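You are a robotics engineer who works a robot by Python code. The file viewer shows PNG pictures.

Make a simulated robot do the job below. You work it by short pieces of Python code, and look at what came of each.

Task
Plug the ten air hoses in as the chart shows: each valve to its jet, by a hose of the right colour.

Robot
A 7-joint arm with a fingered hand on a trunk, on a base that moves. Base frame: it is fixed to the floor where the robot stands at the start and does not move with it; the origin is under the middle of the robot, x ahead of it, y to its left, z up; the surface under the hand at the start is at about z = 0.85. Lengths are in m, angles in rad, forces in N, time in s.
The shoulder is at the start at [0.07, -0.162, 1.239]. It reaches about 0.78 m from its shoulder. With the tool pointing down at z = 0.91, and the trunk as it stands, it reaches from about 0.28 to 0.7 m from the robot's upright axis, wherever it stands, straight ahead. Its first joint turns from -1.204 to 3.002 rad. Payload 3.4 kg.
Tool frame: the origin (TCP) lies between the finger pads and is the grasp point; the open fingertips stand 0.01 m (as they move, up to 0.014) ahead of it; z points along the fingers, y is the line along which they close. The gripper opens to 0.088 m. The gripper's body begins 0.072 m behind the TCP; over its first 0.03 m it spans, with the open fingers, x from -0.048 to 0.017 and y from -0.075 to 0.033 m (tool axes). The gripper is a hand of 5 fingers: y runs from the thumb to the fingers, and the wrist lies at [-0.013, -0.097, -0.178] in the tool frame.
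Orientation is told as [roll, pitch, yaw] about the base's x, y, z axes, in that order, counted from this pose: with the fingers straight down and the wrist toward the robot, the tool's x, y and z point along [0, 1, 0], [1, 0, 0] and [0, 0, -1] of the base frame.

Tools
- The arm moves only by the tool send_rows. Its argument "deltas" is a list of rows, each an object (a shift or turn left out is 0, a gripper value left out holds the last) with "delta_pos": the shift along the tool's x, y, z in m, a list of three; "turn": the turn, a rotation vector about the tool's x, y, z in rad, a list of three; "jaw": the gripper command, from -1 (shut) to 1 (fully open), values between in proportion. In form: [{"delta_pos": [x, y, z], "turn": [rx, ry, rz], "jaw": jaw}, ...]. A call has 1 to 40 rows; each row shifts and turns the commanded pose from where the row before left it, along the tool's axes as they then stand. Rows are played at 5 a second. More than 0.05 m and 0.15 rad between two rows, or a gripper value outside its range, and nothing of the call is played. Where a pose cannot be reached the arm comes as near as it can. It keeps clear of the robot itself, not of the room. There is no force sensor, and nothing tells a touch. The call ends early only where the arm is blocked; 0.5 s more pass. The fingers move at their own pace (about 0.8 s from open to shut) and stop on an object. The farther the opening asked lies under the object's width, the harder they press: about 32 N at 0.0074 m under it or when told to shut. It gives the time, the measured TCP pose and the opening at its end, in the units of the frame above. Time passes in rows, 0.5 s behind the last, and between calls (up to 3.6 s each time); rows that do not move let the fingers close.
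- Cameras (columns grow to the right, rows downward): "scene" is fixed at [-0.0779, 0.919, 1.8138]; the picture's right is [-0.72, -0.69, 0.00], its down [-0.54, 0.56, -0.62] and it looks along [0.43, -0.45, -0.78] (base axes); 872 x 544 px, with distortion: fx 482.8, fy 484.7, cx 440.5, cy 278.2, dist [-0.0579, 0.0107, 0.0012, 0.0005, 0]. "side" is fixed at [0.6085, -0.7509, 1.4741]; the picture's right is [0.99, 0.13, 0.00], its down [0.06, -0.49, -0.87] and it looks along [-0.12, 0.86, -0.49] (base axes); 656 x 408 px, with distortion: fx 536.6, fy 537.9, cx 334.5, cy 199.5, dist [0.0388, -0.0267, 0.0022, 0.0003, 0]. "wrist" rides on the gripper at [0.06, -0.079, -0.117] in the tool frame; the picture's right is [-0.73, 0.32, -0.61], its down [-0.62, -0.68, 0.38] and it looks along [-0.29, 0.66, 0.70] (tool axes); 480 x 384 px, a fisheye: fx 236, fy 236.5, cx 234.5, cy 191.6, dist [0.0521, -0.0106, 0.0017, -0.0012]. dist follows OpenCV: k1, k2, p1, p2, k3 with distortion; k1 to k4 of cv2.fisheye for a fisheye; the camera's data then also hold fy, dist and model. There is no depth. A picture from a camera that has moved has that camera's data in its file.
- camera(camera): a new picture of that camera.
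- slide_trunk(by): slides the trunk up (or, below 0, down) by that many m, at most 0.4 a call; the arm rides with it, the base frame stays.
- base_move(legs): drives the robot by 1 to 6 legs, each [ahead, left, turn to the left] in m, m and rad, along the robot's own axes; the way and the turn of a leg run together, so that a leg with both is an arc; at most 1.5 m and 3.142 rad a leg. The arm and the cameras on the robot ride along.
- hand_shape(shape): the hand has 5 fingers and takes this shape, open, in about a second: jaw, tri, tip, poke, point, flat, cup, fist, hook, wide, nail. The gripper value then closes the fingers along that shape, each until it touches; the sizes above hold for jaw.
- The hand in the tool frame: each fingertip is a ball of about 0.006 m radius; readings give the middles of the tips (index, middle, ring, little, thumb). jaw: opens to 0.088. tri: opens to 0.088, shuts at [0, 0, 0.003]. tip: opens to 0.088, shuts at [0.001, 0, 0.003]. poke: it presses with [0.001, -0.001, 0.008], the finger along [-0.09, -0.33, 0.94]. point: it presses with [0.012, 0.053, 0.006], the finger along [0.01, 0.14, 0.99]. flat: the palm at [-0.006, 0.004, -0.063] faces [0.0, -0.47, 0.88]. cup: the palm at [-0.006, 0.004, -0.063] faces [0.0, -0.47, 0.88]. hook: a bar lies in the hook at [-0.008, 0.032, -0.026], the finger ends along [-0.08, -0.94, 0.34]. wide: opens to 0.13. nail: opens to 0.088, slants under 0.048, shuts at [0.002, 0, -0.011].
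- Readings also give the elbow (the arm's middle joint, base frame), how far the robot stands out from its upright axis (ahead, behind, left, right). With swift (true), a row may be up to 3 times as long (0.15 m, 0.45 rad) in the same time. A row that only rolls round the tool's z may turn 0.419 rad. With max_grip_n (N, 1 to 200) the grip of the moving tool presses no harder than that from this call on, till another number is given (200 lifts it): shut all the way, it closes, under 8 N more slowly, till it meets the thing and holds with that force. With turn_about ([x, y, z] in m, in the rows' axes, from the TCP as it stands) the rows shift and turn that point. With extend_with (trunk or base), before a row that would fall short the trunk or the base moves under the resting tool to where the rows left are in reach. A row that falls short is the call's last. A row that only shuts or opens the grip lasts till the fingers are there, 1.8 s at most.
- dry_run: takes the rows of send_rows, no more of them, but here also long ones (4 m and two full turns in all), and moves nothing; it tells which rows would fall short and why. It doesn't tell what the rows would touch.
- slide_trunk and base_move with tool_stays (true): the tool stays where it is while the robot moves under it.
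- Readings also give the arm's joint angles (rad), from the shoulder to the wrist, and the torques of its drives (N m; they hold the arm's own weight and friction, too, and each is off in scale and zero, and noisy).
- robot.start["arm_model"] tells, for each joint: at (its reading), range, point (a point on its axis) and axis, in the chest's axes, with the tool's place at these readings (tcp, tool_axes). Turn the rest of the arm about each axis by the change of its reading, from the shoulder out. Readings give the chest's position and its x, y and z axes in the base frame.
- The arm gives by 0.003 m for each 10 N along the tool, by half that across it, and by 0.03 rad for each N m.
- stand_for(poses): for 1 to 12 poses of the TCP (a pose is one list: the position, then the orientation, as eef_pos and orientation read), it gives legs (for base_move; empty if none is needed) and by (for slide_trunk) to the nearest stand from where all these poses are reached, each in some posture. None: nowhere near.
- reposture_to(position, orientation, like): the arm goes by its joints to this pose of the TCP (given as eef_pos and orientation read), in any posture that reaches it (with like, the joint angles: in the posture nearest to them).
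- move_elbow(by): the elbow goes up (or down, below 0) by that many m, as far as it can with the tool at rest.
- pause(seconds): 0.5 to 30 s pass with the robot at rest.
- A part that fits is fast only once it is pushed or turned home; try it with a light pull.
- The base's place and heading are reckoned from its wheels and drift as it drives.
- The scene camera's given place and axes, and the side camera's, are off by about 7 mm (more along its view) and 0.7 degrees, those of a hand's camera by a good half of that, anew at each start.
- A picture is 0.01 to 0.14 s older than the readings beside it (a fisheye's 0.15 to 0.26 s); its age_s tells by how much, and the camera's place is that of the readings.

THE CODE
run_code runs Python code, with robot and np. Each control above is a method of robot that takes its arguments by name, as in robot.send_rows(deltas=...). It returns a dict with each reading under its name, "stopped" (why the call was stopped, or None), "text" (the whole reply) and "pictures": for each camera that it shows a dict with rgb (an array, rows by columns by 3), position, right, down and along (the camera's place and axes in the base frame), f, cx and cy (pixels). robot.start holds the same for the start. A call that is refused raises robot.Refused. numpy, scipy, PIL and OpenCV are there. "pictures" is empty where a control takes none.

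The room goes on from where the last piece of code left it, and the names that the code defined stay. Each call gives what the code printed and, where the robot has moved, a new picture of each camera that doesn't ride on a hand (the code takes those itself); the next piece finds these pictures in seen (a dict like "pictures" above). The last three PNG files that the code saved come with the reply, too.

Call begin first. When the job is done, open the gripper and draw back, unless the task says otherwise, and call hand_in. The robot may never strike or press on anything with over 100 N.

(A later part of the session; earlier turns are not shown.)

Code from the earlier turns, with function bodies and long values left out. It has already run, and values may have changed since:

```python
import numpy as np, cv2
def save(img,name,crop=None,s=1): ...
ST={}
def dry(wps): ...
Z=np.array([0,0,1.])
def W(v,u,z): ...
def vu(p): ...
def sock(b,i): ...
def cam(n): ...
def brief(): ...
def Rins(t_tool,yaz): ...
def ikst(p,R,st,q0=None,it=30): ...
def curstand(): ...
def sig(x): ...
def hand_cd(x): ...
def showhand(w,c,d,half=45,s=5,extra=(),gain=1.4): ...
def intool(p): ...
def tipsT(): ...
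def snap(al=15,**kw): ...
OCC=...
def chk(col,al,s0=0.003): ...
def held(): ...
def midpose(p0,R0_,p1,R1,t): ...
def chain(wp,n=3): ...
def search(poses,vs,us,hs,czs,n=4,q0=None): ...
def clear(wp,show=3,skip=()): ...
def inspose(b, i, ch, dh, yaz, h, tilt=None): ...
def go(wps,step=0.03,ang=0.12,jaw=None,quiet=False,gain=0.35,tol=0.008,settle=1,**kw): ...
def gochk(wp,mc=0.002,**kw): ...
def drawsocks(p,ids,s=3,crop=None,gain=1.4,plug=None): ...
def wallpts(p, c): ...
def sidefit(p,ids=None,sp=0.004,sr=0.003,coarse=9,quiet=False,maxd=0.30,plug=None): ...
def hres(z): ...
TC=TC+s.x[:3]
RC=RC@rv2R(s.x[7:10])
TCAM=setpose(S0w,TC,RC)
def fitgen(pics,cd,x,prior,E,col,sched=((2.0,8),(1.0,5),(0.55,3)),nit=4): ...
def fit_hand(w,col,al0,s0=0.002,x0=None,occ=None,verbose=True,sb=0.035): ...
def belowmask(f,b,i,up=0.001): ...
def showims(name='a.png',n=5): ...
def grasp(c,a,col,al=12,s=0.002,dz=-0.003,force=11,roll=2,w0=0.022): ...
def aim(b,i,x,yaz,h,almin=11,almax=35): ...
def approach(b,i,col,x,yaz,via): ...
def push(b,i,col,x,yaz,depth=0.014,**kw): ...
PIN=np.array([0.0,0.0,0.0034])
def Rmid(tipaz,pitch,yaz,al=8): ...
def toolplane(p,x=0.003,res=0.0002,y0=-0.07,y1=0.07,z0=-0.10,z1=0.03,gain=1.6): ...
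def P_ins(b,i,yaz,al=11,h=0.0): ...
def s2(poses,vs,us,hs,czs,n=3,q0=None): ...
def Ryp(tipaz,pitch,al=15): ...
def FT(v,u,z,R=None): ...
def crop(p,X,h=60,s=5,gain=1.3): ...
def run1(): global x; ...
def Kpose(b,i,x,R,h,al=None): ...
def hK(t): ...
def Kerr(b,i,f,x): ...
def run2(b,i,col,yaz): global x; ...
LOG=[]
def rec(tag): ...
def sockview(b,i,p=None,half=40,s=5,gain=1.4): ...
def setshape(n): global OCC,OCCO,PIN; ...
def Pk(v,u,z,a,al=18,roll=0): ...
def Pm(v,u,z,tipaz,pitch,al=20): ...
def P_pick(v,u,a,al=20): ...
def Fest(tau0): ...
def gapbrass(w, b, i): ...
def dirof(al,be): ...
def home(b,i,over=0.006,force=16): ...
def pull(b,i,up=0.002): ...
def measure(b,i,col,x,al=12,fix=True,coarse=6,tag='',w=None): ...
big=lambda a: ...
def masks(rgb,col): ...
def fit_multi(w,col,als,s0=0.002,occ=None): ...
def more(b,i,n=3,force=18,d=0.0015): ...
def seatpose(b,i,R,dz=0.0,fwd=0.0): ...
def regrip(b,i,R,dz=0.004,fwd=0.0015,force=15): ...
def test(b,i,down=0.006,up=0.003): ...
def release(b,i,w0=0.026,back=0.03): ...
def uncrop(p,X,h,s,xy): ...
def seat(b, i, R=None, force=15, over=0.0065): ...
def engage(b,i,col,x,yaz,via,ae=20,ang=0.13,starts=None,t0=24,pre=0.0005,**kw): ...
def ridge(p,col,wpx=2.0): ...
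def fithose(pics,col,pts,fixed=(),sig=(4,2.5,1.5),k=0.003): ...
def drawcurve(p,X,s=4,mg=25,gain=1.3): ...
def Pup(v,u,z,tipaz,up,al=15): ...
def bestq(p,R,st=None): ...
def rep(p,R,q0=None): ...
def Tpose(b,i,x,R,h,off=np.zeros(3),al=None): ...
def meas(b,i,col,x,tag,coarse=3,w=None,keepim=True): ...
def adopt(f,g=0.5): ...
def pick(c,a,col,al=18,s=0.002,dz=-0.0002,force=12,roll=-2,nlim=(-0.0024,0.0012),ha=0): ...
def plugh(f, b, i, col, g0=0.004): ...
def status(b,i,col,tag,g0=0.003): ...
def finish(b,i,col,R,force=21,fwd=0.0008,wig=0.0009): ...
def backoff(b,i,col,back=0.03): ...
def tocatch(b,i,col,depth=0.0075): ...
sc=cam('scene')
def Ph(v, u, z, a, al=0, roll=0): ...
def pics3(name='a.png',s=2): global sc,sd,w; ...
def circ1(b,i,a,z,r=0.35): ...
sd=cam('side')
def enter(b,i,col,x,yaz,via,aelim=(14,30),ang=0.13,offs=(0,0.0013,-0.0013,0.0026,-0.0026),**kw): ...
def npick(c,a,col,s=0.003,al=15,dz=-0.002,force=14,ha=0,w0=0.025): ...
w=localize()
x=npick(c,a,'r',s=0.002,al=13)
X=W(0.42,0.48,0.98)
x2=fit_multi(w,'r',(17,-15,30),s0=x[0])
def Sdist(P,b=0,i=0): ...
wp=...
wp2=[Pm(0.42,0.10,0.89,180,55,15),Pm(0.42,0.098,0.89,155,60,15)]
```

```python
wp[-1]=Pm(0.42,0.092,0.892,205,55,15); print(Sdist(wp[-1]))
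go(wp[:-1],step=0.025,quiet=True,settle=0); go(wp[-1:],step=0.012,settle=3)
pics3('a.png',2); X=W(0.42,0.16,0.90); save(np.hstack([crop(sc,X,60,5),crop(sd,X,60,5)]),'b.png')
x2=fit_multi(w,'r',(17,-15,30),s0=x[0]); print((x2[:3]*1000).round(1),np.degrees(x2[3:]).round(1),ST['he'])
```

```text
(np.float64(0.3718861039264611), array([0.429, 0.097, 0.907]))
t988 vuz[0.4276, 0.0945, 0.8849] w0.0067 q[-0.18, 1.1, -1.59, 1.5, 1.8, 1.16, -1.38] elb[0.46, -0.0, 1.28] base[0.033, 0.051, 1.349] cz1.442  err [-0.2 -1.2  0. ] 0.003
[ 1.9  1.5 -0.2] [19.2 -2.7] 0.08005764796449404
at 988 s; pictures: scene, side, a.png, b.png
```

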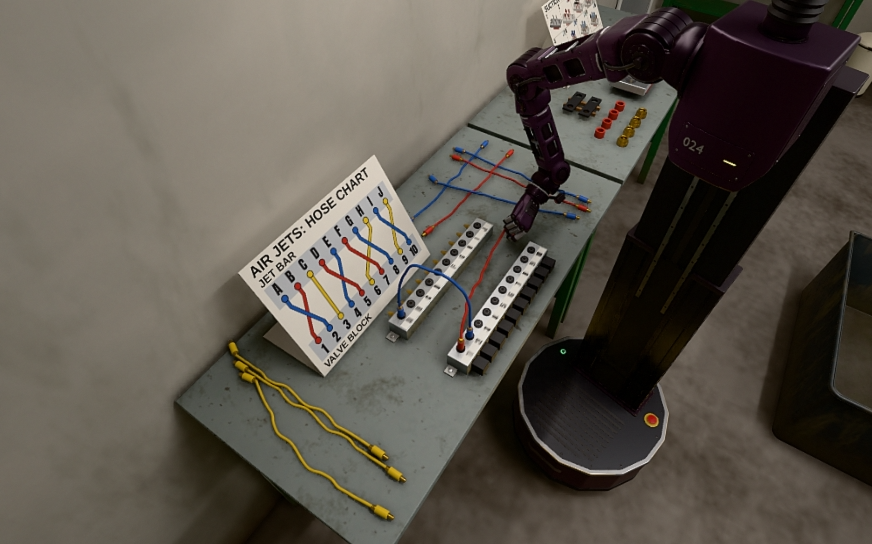

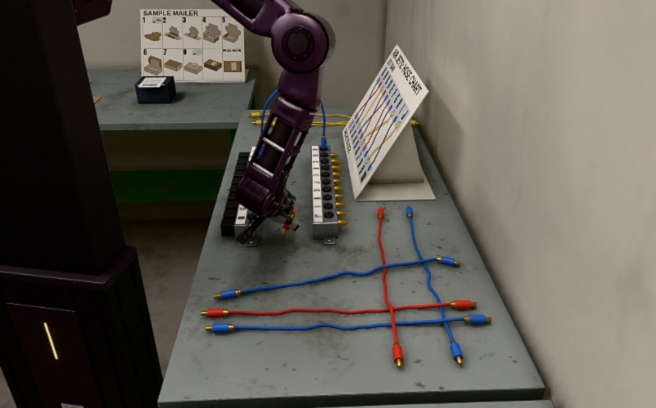

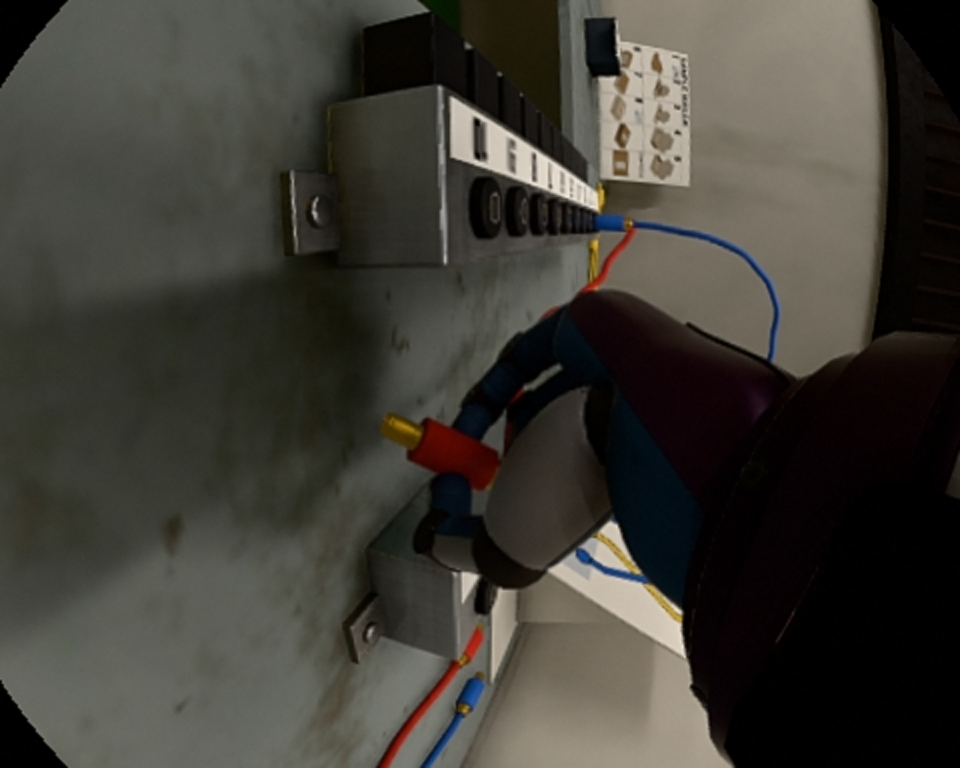

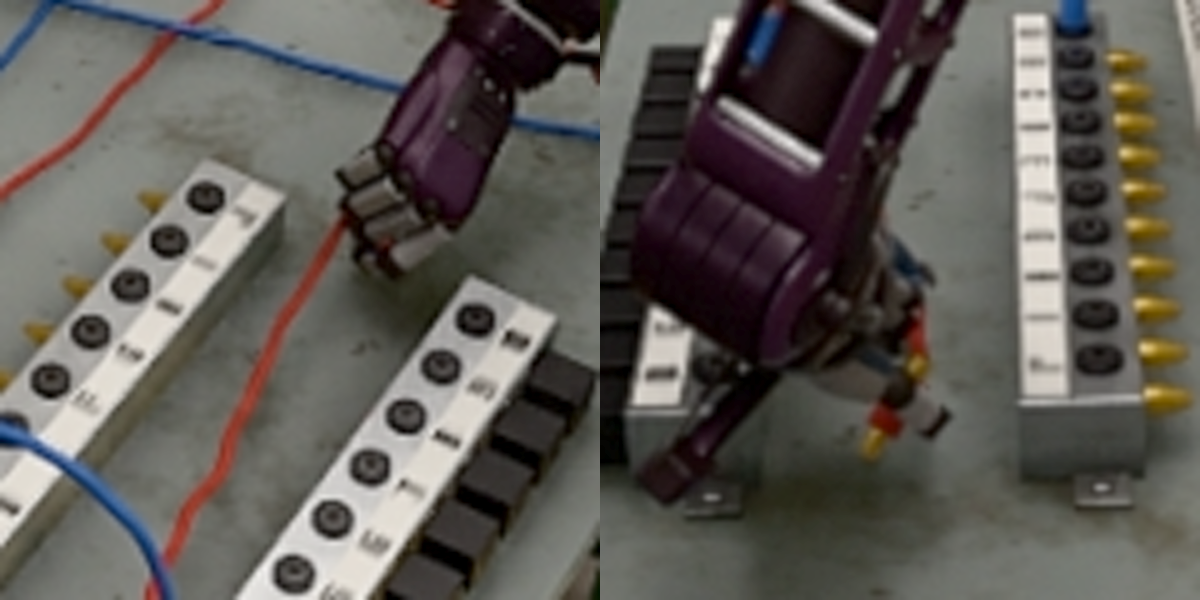

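```python
wp=[Pm(0.43,0.092,0.93,192,60,15),Pm(0.47,0.108,0.932,188,62,15),Pm(0.51,0.128,0.932,188,65,15),Pm(0.55,0.165,0.932,190,68,15),Pm(0.555,0.21,0.932,193,70,15),Pm(0.545,0.27,0.935,198,72,15)]
for P in wp: print(Sdist(P))
print(dry(wp)[:300]); clear(wp,4)
gochk(wp,step=0.015,settle=3)
pics3('a.png',2); X=W(0.47,0.30,0.92); save(np.hstack([crop(sc,X,70,5),crop(sd,X,70,5)]),'b.png')
x2=fit_multi(w,'r',(17,-15,30),s0=x[0]); print((x2[:3]*1000).round(1),np.degrees(x2[3:]).round(1),ST['he'])
```

```text
(np.float64(0.3762809000050619), array([0.439, 0.095, 0.947]))
(np.float64(0.37405186771074805), array([0.479, 0.11 , 0.949]))
(np.float64(0.37223272437706934), array([0.518, 0.13 , 0.949]))
(np.float64(0.3614785542613433), array([0.557, 0.167, 0.95 ]))
(np.float64(0.32895702491450457), array([0.561, 0.212, 0.95 ]))
(np.float64(0.27877724096600387), array([0.55 , 0.273, 0.953]))
every row is in reach
fingertips at the last pose, as now bent (base frame): [[0.49, 0.364, 0.933], [0.47, 0.342, 0.964], [0.474, 0.342, 0.979], [0.476, 0.342, 0.989], [0.501, 0.345, 0.936]]
clear [('jsock', 30, 'idip', '8/20'), ('jet', 35, 'idip', '8/20'), ('noz', 47, 'idip', '15/20'), ('chart', 48, 'thip', '20/20')]
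t993 vuz[0.5545, 0.2745, 0.9282] w0.0067 q[-0.02, 1.1, -1.15, 1.41, 2.02, 0.87, -1.71] elb[0.47, 0.03, 1.28] base[0.033, 0.051, 1.349] cz1.440  err [-0.3  1.4 -2.5] 0.004
[ 1.8  1.  -0.1] [20.6 -2.3] 0.10981574872416063
at 993 s; pictures: scene, side, a.png, b.png
```

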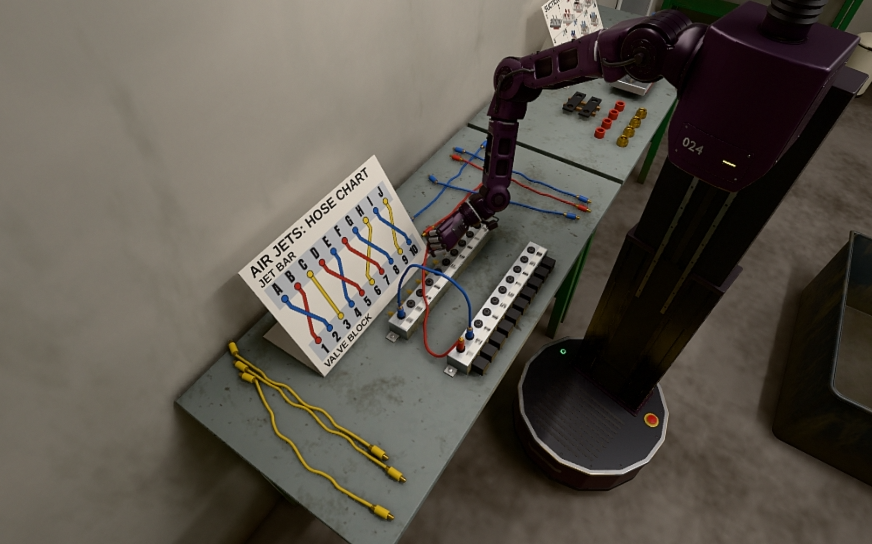

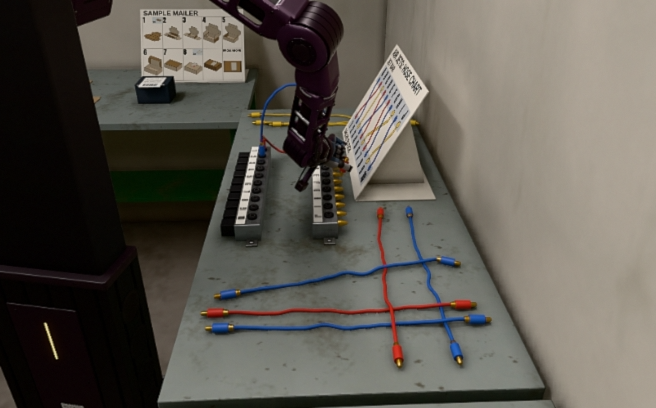

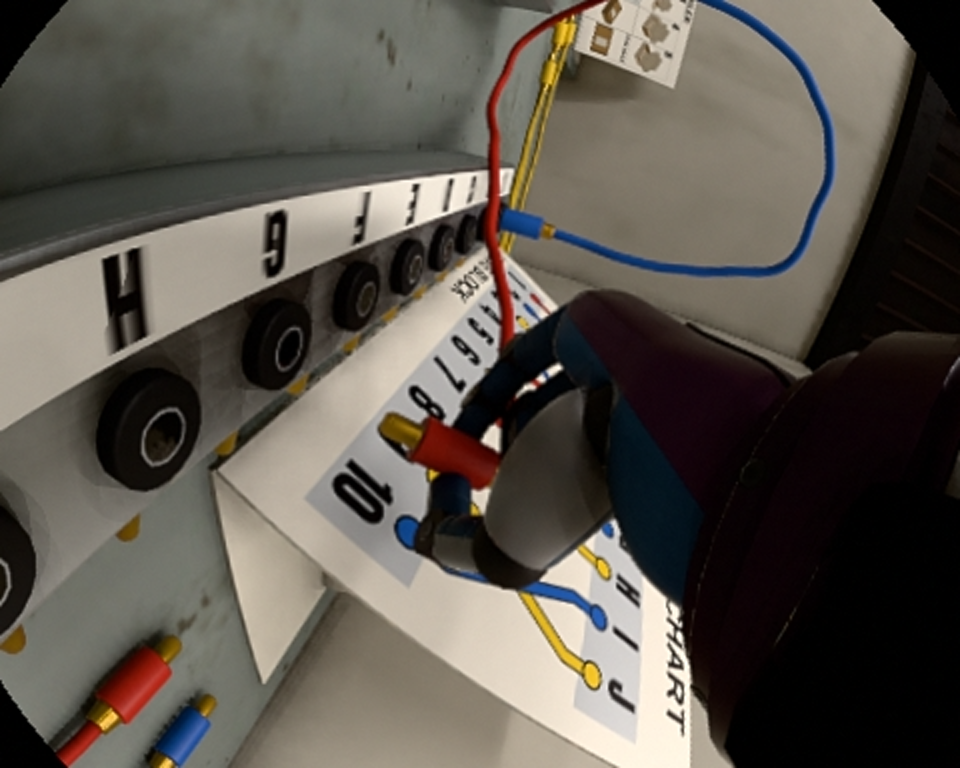

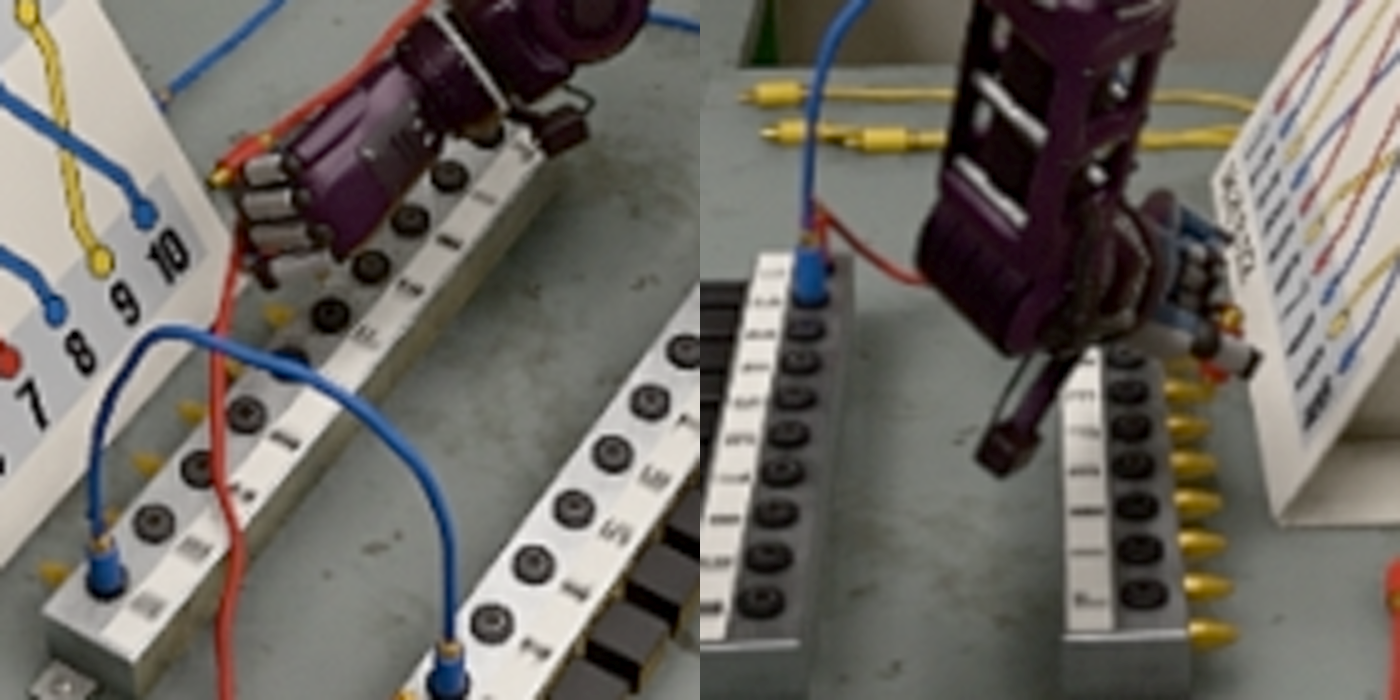

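```python
wp=[Pm(0.51,0.31,0.938,203,75,18),Pm(0.485,0.36,0.94,208,80,20),Pm(0.485,0.40,0.94,210,86,20),Tpose(1,1,x2,Rins(dirof(np.radians(20),0),120),0.02)]
print(dry(wp)[:300]); clear(wp,4)
gochk(wp,step=0.012,settle=3)
pics3('a.png',2); X=W(0.44,0.46,0.92); save(np.hstack([crop(sc,X,70,5),crop(sd,X,70,5)]),'b.png')
x2=fit_multi(w,'r',(17,-15,30),s0=x[0]); print((x2[:3]*1000).round(1),np.degrees(x2[3:]).round(1),ST['he'])
```

```text
every row is in reach
fingertips at the last pose, as now bent (base frame): [[0.422, 0.505, 0.941], [0.402, 0.476, 0.965], [0.404, 0.474, 0.98], [0.404, 0.473, 0.99], [0.436, 0.488, 0.944]]
clear [('plug1_0', 11, 'idip', '9/9'), ('jsock', 36, 'idip', '0/9'), ('jet', 41, 'idip', '0/9'), ('noz', 53, 'thip', '0/9')]
t998 vuz[0.5126, 0.4275, 0.9414] w0.0067 q[0.27, 0.84, -1.18, 1.16, 1.84, 0.76, -1.9] elb[0.43, 0.11, 1.22] base[0.033, 0.051, 1.349] cz1.440  err [0.7 1.4 1.8] 0.004
[ 2.   1.2 -0.1] [21.8 -1.6] 0.08840905487893425
at 998 s; pictures: scene, side, a.png, b.png
```

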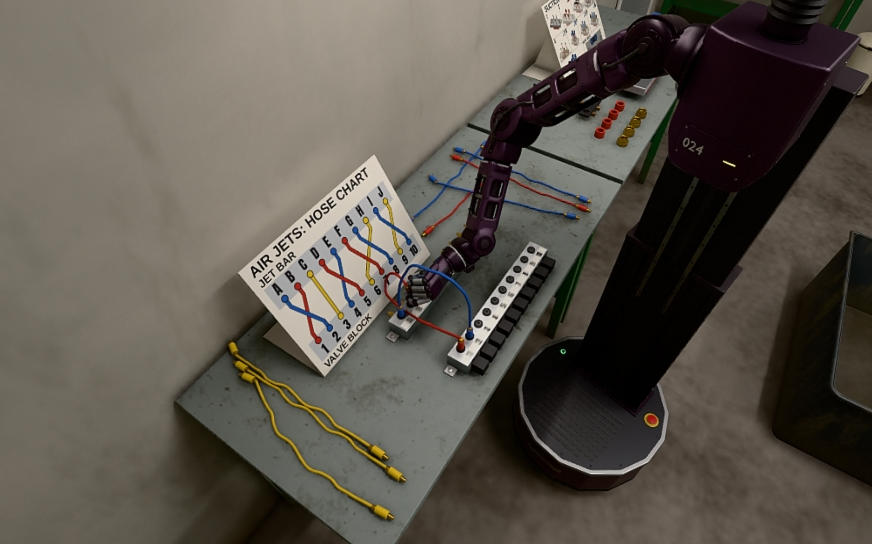

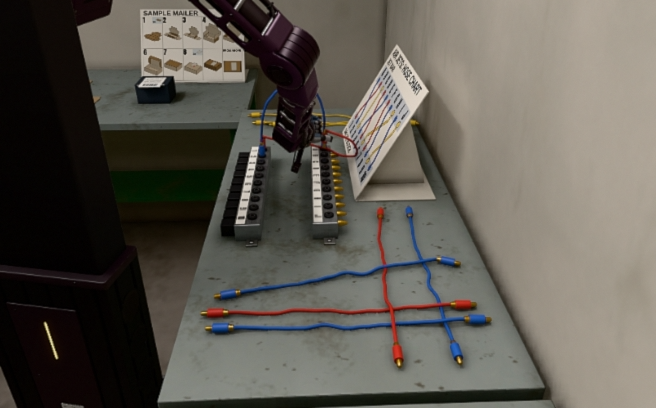

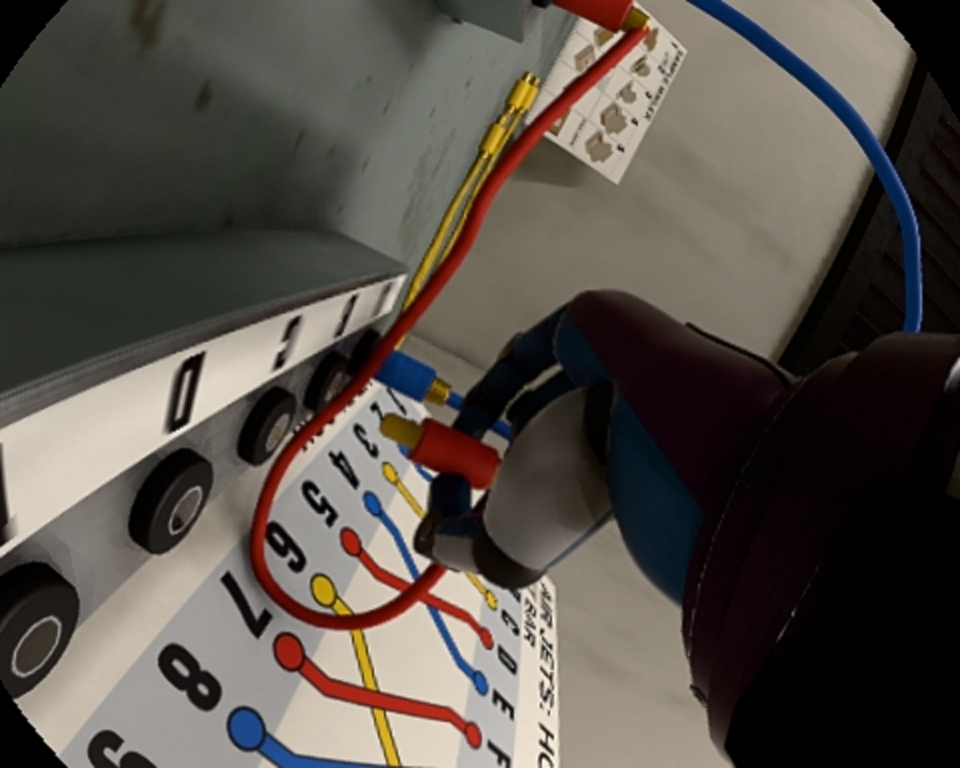

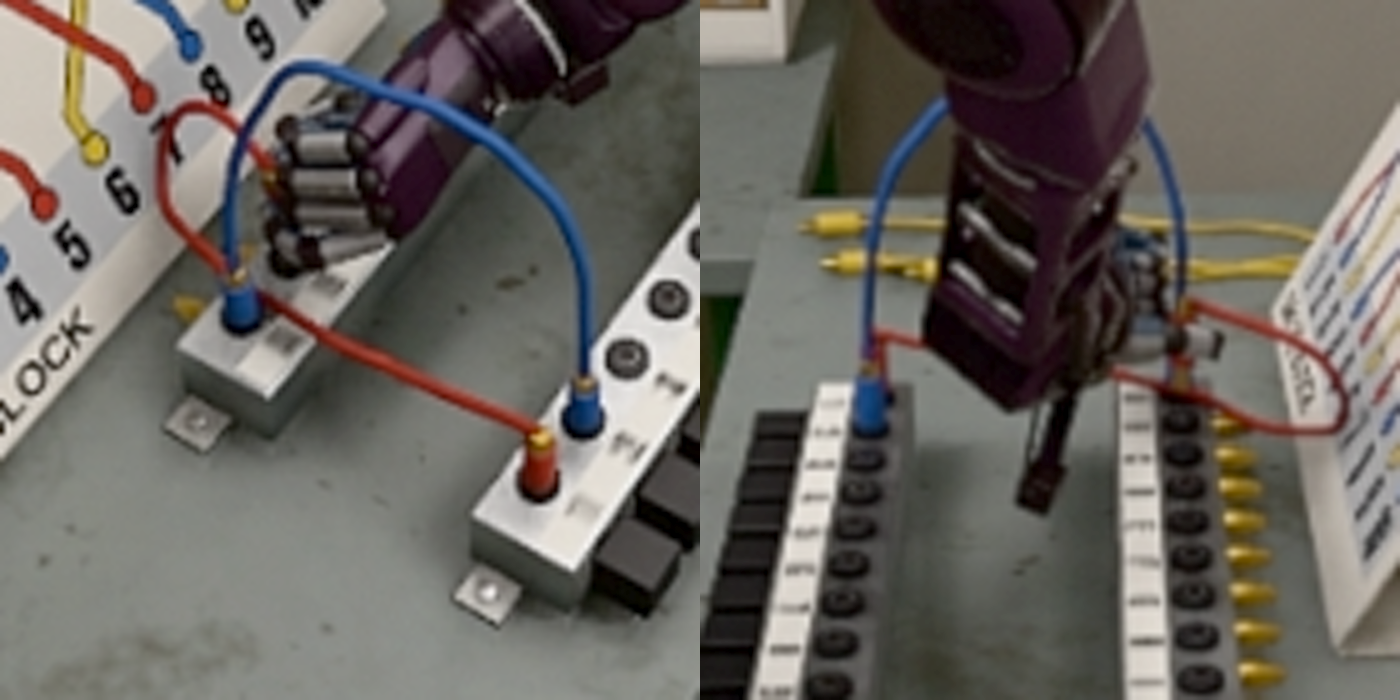

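```python
ims=[]; BIAS=0.0
ok,x=enter(1,1,'r',x2,120,[],offs=(0,0.0013,-0.0013))
print(ok)
if ok: g=tocatch(1,1,'r')
showims()
```

```text
hover t998.7 [ 1.9  1.1 -0. ] [23. -2.] r0.09 e [ 2.9  0.7 11.3] ray 1.9 side -2.3 tilt [2. 1.] 62 [ 2.4  0.8 -0.7]
   servo t999.8 [ 2.   1.  -0.1] [22. -2.] r0.13 e [-0.8  0.4  3.4] ray -0.1 side 0.9 tilt [-0. -1.] 57 [1.5 0.5 0.4]
   servo t1000.7 [ 2.   1.2 -0. ] [23. -2.] r0.13 e [-0.2 -0.2  2.9] ray -0.2 side 0.1 tilt [-0. -1.] 57 [ 2.4  0.1 -0.9]
   touch t1002.2 [1.1 0.4 0. ] [27. -1.] r0.13 e [1.4 0.9 0.9] ray 1.4 side -0.8 tilt [3. 2.] 62 [ 1.6  1.8 -0.2]
      F [-0. -1. -2.] brass 189
   servo t1003.3 [2.  0.8 0. ] [21. -1.] r0.14 e [-0.5  0.1  3.5] ray -0.2 side 0.5 tilt [-2. -1.] 57 [ 2.   1.  -0.2]
   servo t1004.2 [2.  0.9 0. ] [21. -1.] r0.14 e [-0.3  1.2  2.9] ray 0.9 side 0.8 tilt [-2. -1.] 55 [ 2.1  0.3 -0.2]
   servo t1005.3 [1.9 1.  0.1] [22. -1.] r0.12 e [1.5 0.8 1.9] ray 1.4 side -1.0 tilt [-1. -0.] 58 [1.6 1.5 0. ]
   servo t1006.2 [ 1.3  0.9 -0.1] [28. -3.] r0.14 e [2.7 1.9 2.5] ray 2.9 side -1.6 tilt [5. 0.] 55 [ 1.9  0.5 -0.6]
   touch t1008.8 [-7.6 -9.9  0.8] [49.  2.] r0.40 e [-3.7  2.3  2.8] ray 0.4 side 4.3 tilt [20. 15.] 52 [ 2.8  1.1 -0. ]
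      F [-0. -0.  0.] brass 4
   servo t1010.0 [ -7.8 -13.1   0.9] [43.  4.] r0.40 e [-8.8 -1.3  6.7] ray -5.2 side 7.2 tilt [14. 14.] 56 [ 2.3 -0.  -0.6]
grip or fit not good
False
at 1010 s; pictures: scene, side, a.png
```

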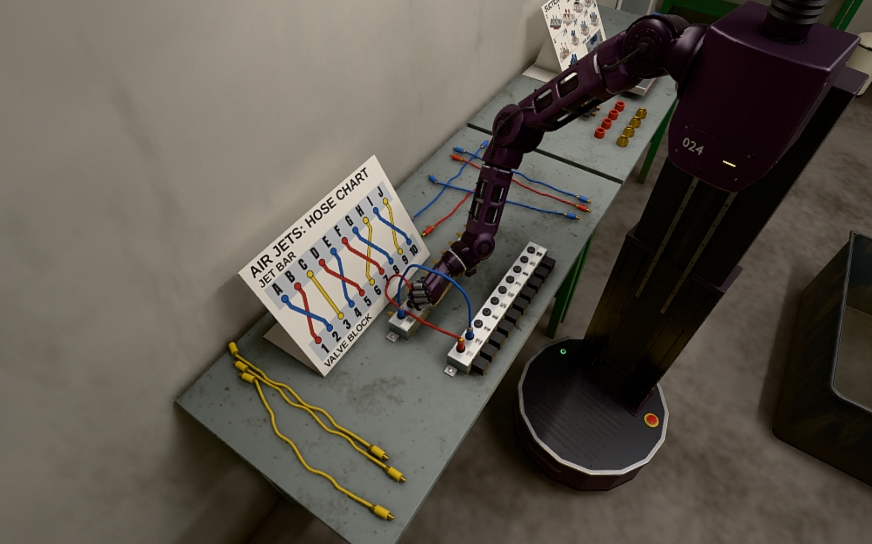

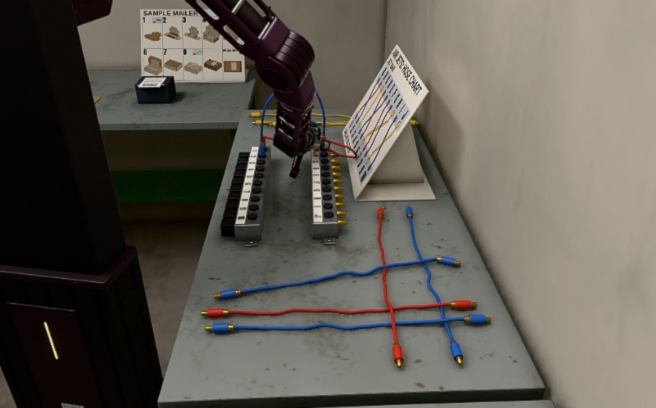

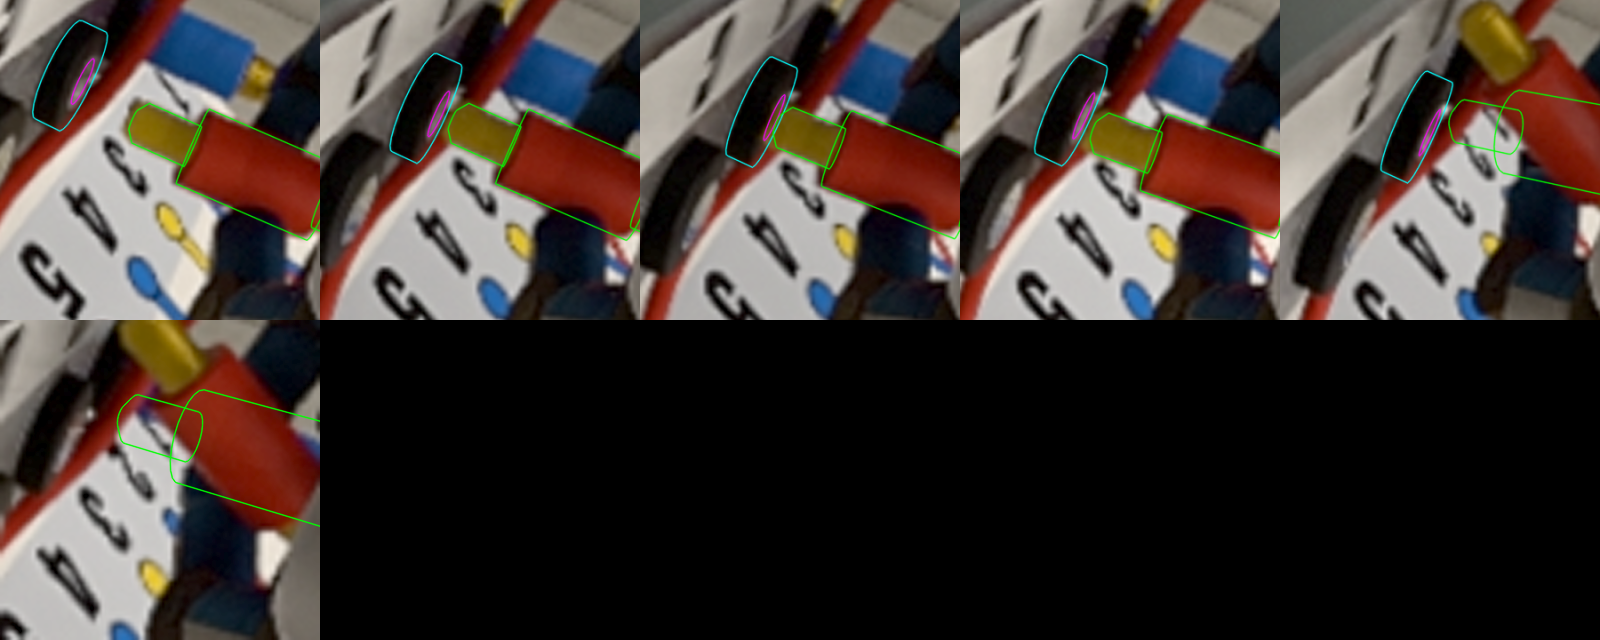

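```python
pics3('a.png',2); print(brief(),tipsT())
X=sock(1,1)+0.015*Z; save(np.hstack([crop(w,X,50,6,1.8),crop(sc,X,30,10),crop(sd,X,30,10)]),'b.png')
best=[]
for a0 in (-40,-25,-10):
  for n0 in (-0.004,-0.009):
    p=dict(TCAM); p['rgb']=w['rgb']; p['occ']=OCC
    xx,e=fitgen([p],hand_cd,[0,n0,0,np.radians(a0),0],lambda x:np.array([x[0]/0.02,x[1]/0.02,x[2]/0.001,x[4]/0.1]),[5e-5,5e-5,5e-5,3e-3,3e-3],'r',((3,12),(2,8),(1,4),(0.55,3)))
    best.append((e,xx))
best.sort(key=lambda t:t[0]); e,xx=best[0]; print(e,(xx[:3]*1000).round(1),np.degrees(xx[3:]).round(1))
save(showhand(w,*hand_cd(xx),60,6),'c.png')
```

```text
t1010 vuz[0.5104, 0.4267, 0.9208] w0.0000 q[0.28, 0.8, -1.18, 1.08, 1.78, 0.72, -1.78] elb[0.42, 0.11, 1.22] base[0.035, 0.051, 1.349] cz1.440  [[5.0, 0.9, -11.5], [-7.0, -1.7, -49.1], [1.6, -7.4, -12.4]]
0.16896946017969758 [ 10.1 -11.4   0.3] [-7.8  7.3]
at 1010 s; pictures: a.png, b.png, c.png
```

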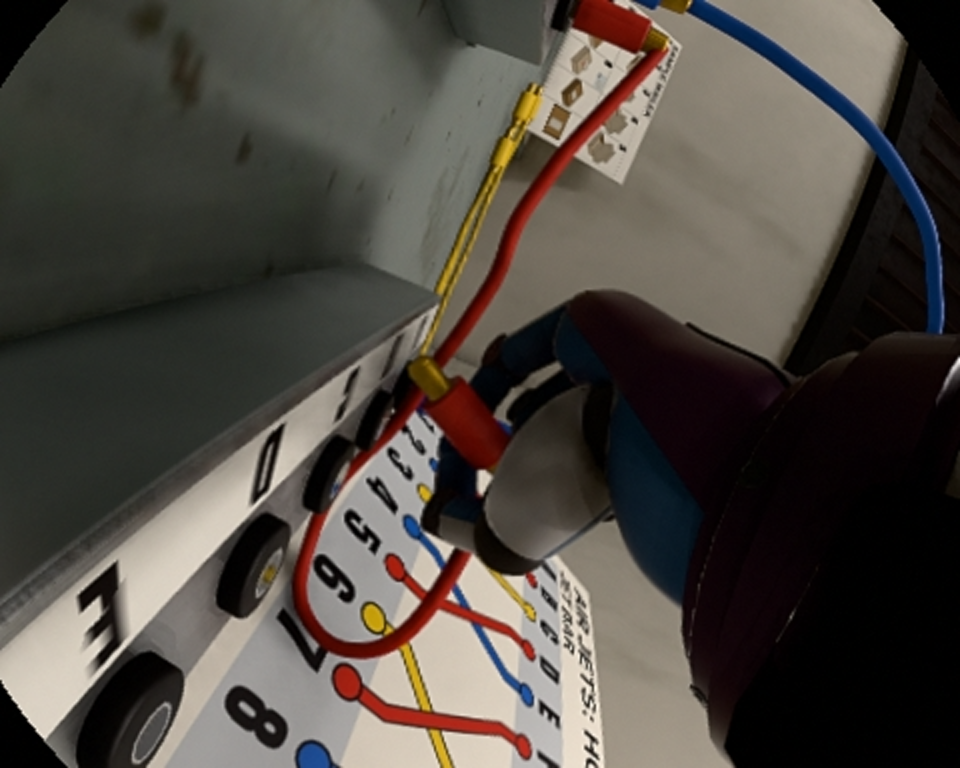

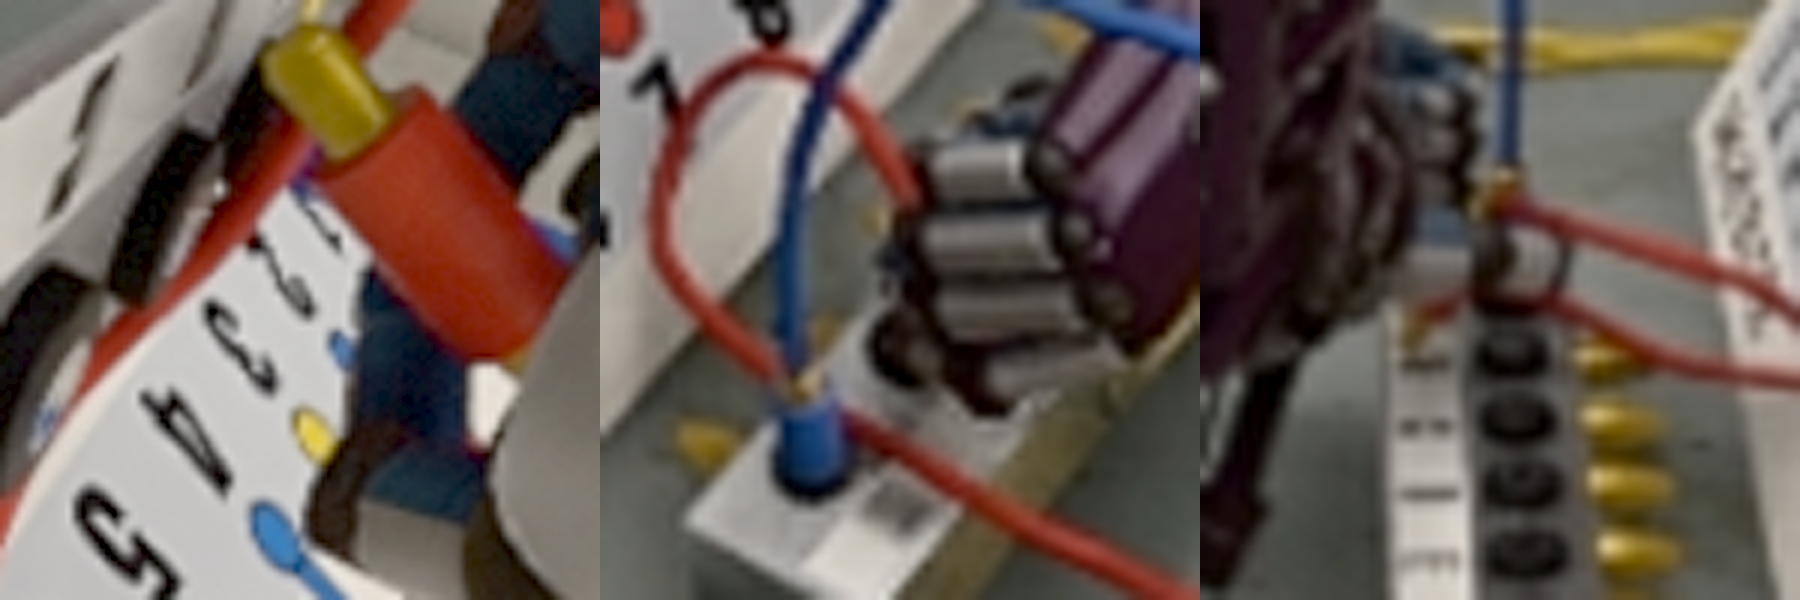

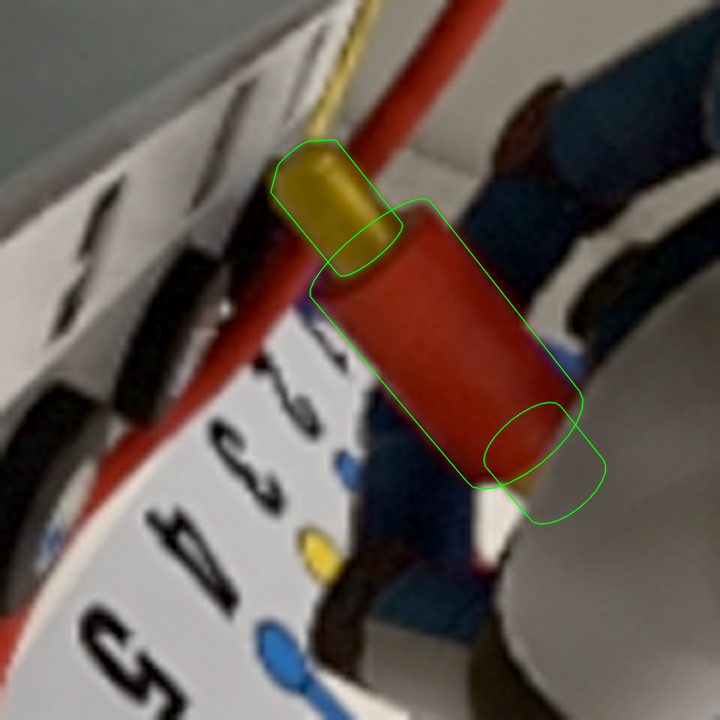

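```python
go([(ST['p']+0.025*Z,ST['R'])],step=0.004,quiet=True,settle=4)
pics3('a.png',2); print(brief(),tipsT(),PIN)
X=sock(1,1)+0.025*Z; save(np.hstack([crop(w,X,50,6,1.8),crop(sc,X,30,10),crop(sd,X,30,10)]),'b.png')
def loosefit(w,col,starts,occ=None):
    best=[]
    for x0 in starts:
        p=dict(TCAM); p['rgb']=w['rgb']; p['occ']=OCC if occ is None else occ
        xx,e=fitgen([p],hand_cd,x0,lambda x:np.array([(x[0]-x0[0])/0.02,(x[1]-x0[1])/0.02,x[2]/0.001,x[4]/0.1]),[5e-5,5e-5,5e-5,3e-3,3e-3],col,((3,12),(2,8),(1,4),(0.55,3)))
        best.append((e,xx))
    best.sort(key=lambda t:t[0]); e,xx=best[0]; print(round(e,3),(xx[:3]*1000).round(1),np.degrees(xx[3:]).round(1)); return xx
xx=loosefit(w,'r',[[s,-0.011,0,np.radians(a),0] for s in (0.01,0.02) for a in (-8,15)])
save(showhand(w,*hand_cd(xx),60,6),'c.png')
```

```text
t1012 vuz[0.512, 0.4279, 0.9465] w0.0000 q[0.26, 0.88, -1.14, 1.24, 1.89, 0.72, -1.92] elb[0.44, 0.1, 1.24] base[0.035, 0.051, 1.349] cz1.440  [[3.8, 2.1, -10.4], [-7.0, -1.7, -49.1], [2.3, -6.9, -10.3]] [ 0.002  0.    -0.011]
0.11 [  8.7 -12.    0.1] [-3.1 10.3]
at 1012 s; pictures: scene, side, a.png, b.png, c.png
```

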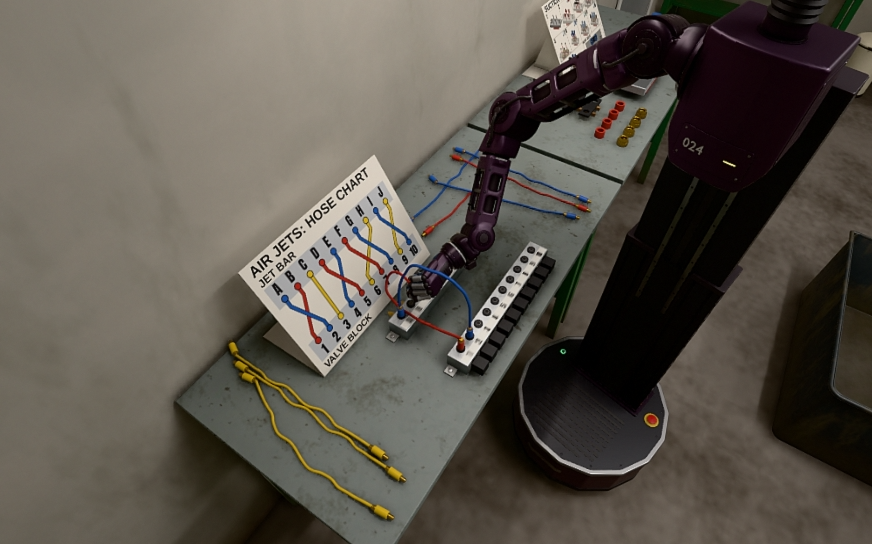

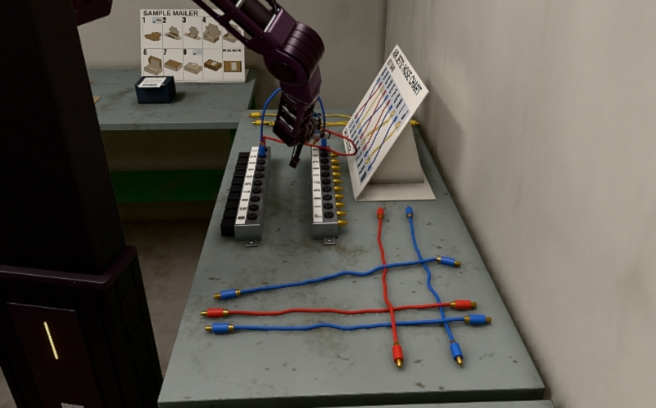

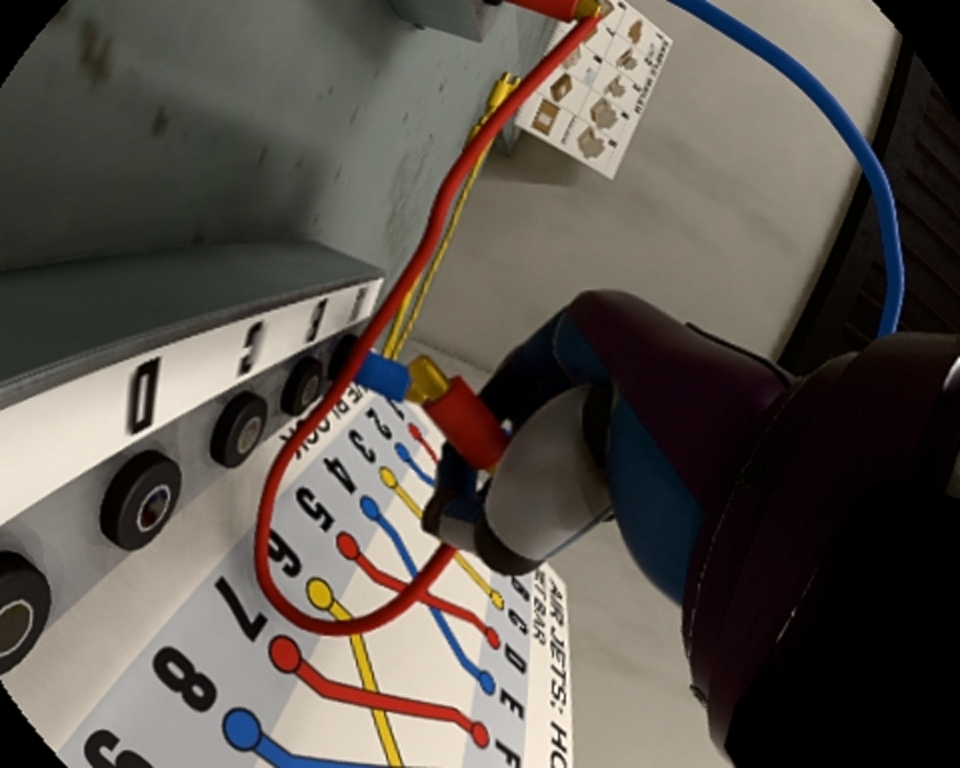

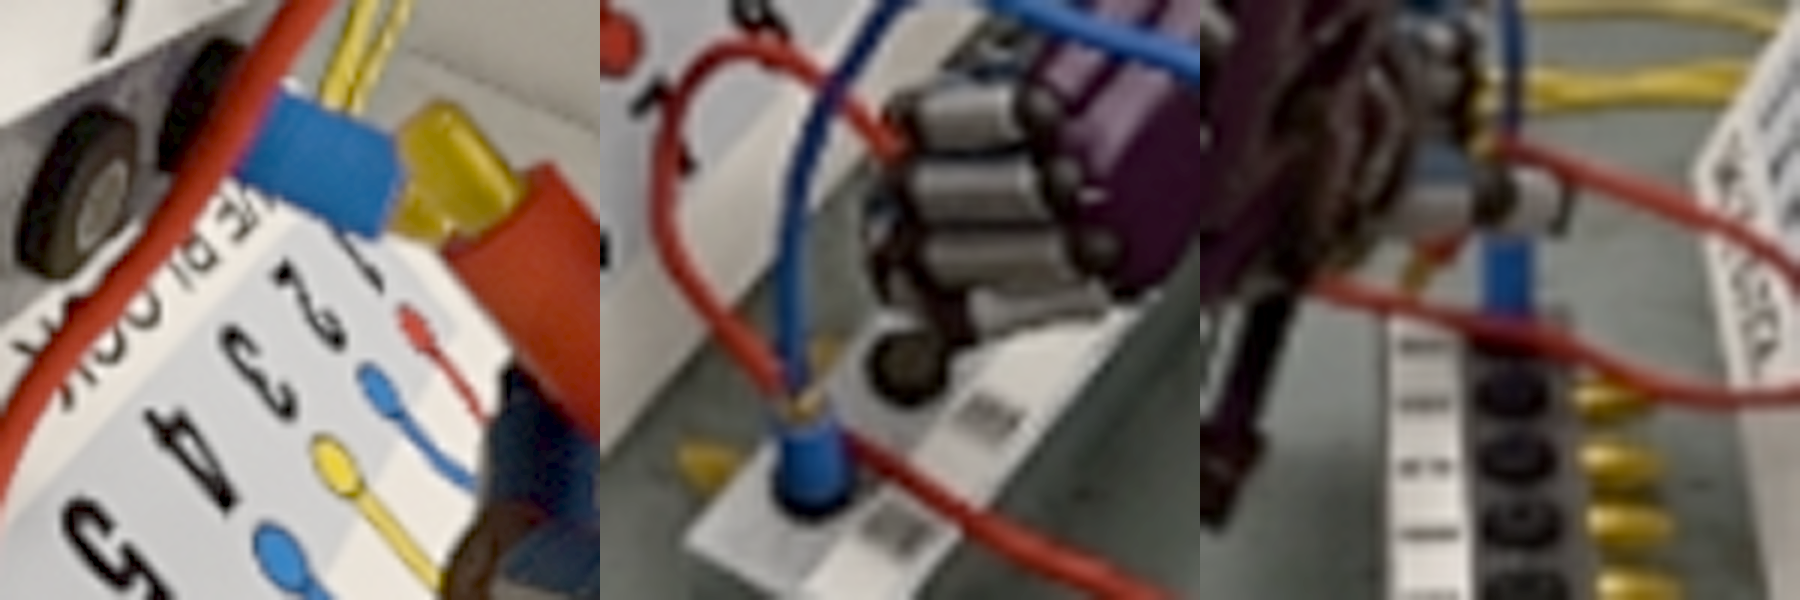

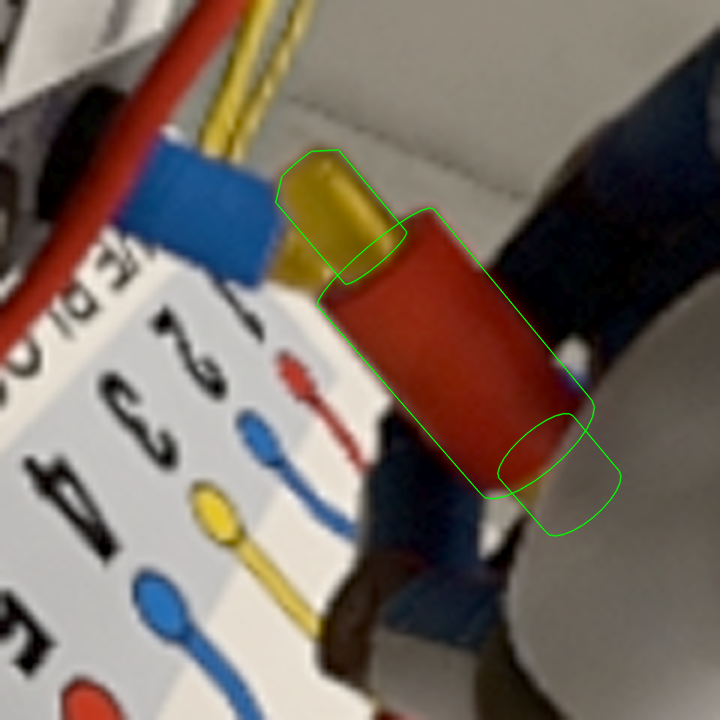

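```python
print(type(LOG),len(LOG))
try:
    for l in LOG[-6:]: print(type(l), [ (type(q).__name__) for q in l] if isinstance(l,(list,tuple)) else list(l.keys())[:12])
except Exception as e: print(e)
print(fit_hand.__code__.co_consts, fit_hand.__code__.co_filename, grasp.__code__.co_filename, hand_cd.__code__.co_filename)
print(TC,RC.round(3))
r_=PIN+np.array([0.02,0,0.007])-TC; print(np.linalg.norm(r_),r_/np.linalg.norm(r_))
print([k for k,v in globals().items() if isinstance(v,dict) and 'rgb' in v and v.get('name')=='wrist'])
print(robot.start['text'][:1500])
```

```text
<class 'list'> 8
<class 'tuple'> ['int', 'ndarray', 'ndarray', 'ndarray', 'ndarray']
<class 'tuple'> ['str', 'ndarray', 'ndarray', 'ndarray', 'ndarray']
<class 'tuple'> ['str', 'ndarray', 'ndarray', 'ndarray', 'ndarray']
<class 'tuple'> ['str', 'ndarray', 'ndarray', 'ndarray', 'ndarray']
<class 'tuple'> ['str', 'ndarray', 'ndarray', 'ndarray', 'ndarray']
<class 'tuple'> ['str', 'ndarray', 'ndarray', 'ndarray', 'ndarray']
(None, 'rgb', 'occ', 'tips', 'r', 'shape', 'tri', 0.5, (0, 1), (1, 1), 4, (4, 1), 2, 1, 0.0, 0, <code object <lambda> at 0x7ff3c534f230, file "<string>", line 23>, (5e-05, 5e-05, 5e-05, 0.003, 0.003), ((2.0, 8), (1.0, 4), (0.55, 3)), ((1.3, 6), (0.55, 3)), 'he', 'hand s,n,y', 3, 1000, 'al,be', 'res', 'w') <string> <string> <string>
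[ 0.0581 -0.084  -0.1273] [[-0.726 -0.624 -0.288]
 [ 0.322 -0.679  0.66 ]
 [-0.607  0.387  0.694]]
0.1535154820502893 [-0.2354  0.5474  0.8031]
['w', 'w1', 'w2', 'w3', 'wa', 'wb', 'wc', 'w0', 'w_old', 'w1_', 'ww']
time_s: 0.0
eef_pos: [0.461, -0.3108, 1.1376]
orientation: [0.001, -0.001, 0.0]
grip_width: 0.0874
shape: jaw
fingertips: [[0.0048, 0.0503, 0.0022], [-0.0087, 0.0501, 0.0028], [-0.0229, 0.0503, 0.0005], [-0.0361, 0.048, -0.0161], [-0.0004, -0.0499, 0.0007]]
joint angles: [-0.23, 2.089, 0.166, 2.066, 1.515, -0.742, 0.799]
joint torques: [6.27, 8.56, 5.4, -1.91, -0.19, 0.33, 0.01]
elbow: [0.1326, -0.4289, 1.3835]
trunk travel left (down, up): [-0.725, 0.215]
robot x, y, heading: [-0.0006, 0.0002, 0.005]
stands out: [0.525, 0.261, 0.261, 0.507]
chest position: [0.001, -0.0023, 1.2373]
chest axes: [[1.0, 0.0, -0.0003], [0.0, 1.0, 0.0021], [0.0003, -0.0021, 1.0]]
at 1012 s; pictures: none, as the robot has not moved
```

```python
x2=xx.copy()
wp=[Pm(0.50,0.40,0.955,210,82,15),Pm(0.50,0.33,0.955,205,72,15),Pm(0.51,0.24,0.955,200,60,15),Pm(0.48,0.16,0.955,200,40,15),Pm(0.43,0.108,0.92,200,15,10),Pm(0.418,0.10,0.885,200,3,5),Pm(0.418,0.096,0.862,200,0,3)]
for P in wp: print(Sdist(P))
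print(dry(wp)[:300]); clear(wp,4)
gochk(wp[:-1],step=0.018,settle=2); w=cam('wrist'); xx=loosefit(w,'r',[xx]); x2=xx; print(Sdist(wp[-1]))
save(w['rgb'],'a.png',None,2)
```

```text
(np.float64(0.1701014711955188), array([0.496, 0.395, 0.971]))
(np.float64(0.20728899308681514), array([0.499, 0.327, 0.972]))
(np.float64(0.27988422635800464), array([0.512, 0.238, 0.972]))
(np.float64(0.33316047045594294), array([0.487, 0.16 , 0.971]))
(np.float64(0.36172681367761245), array([0.442, 0.11 , 0.932]))
(np.float64(0.36773666012613637), array([0.431, 0.103, 0.896]))
(np.float64(0.37435483921330515), array([0.431, 0.099, 0.873]))
every row is in reach
fingertips at the last pose, as now bent (base frame): [[0.391, 0.163, 0.864], [0.404, 0.167, 0.902], [0.417, 0.172, 0.907], [0.427, 0.176, 0.91], [0.397, 0.157, 0.864]]
clear [('table', 5, 'thip', '29/29'), ('jet', 11, 'ldip', '29/29'), ('plug1_0', 27, 'idip', '0/29'), ('valve', 32, 'ipip', '28/29')]
t1018 vuz[0.4162, 0.0991, 0.876] w0.0000 q[-0.17, 1.24, -1.38, 1.43, 1.12, 0.53, -0.21] elb[0.48, 0.01, 1.32] base[0.035, 0.051, 1.349] cz1.441  err [-3.3 -1.5  2.1] 0.009
0.08 [  9.7 -12.9  -0.8] [-4.9  7. ]
(np.float64(0.3743880974724753), array([0.431, 0.098, 0.873]))
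at 1018 s; pictures: scene, side, a.png
```

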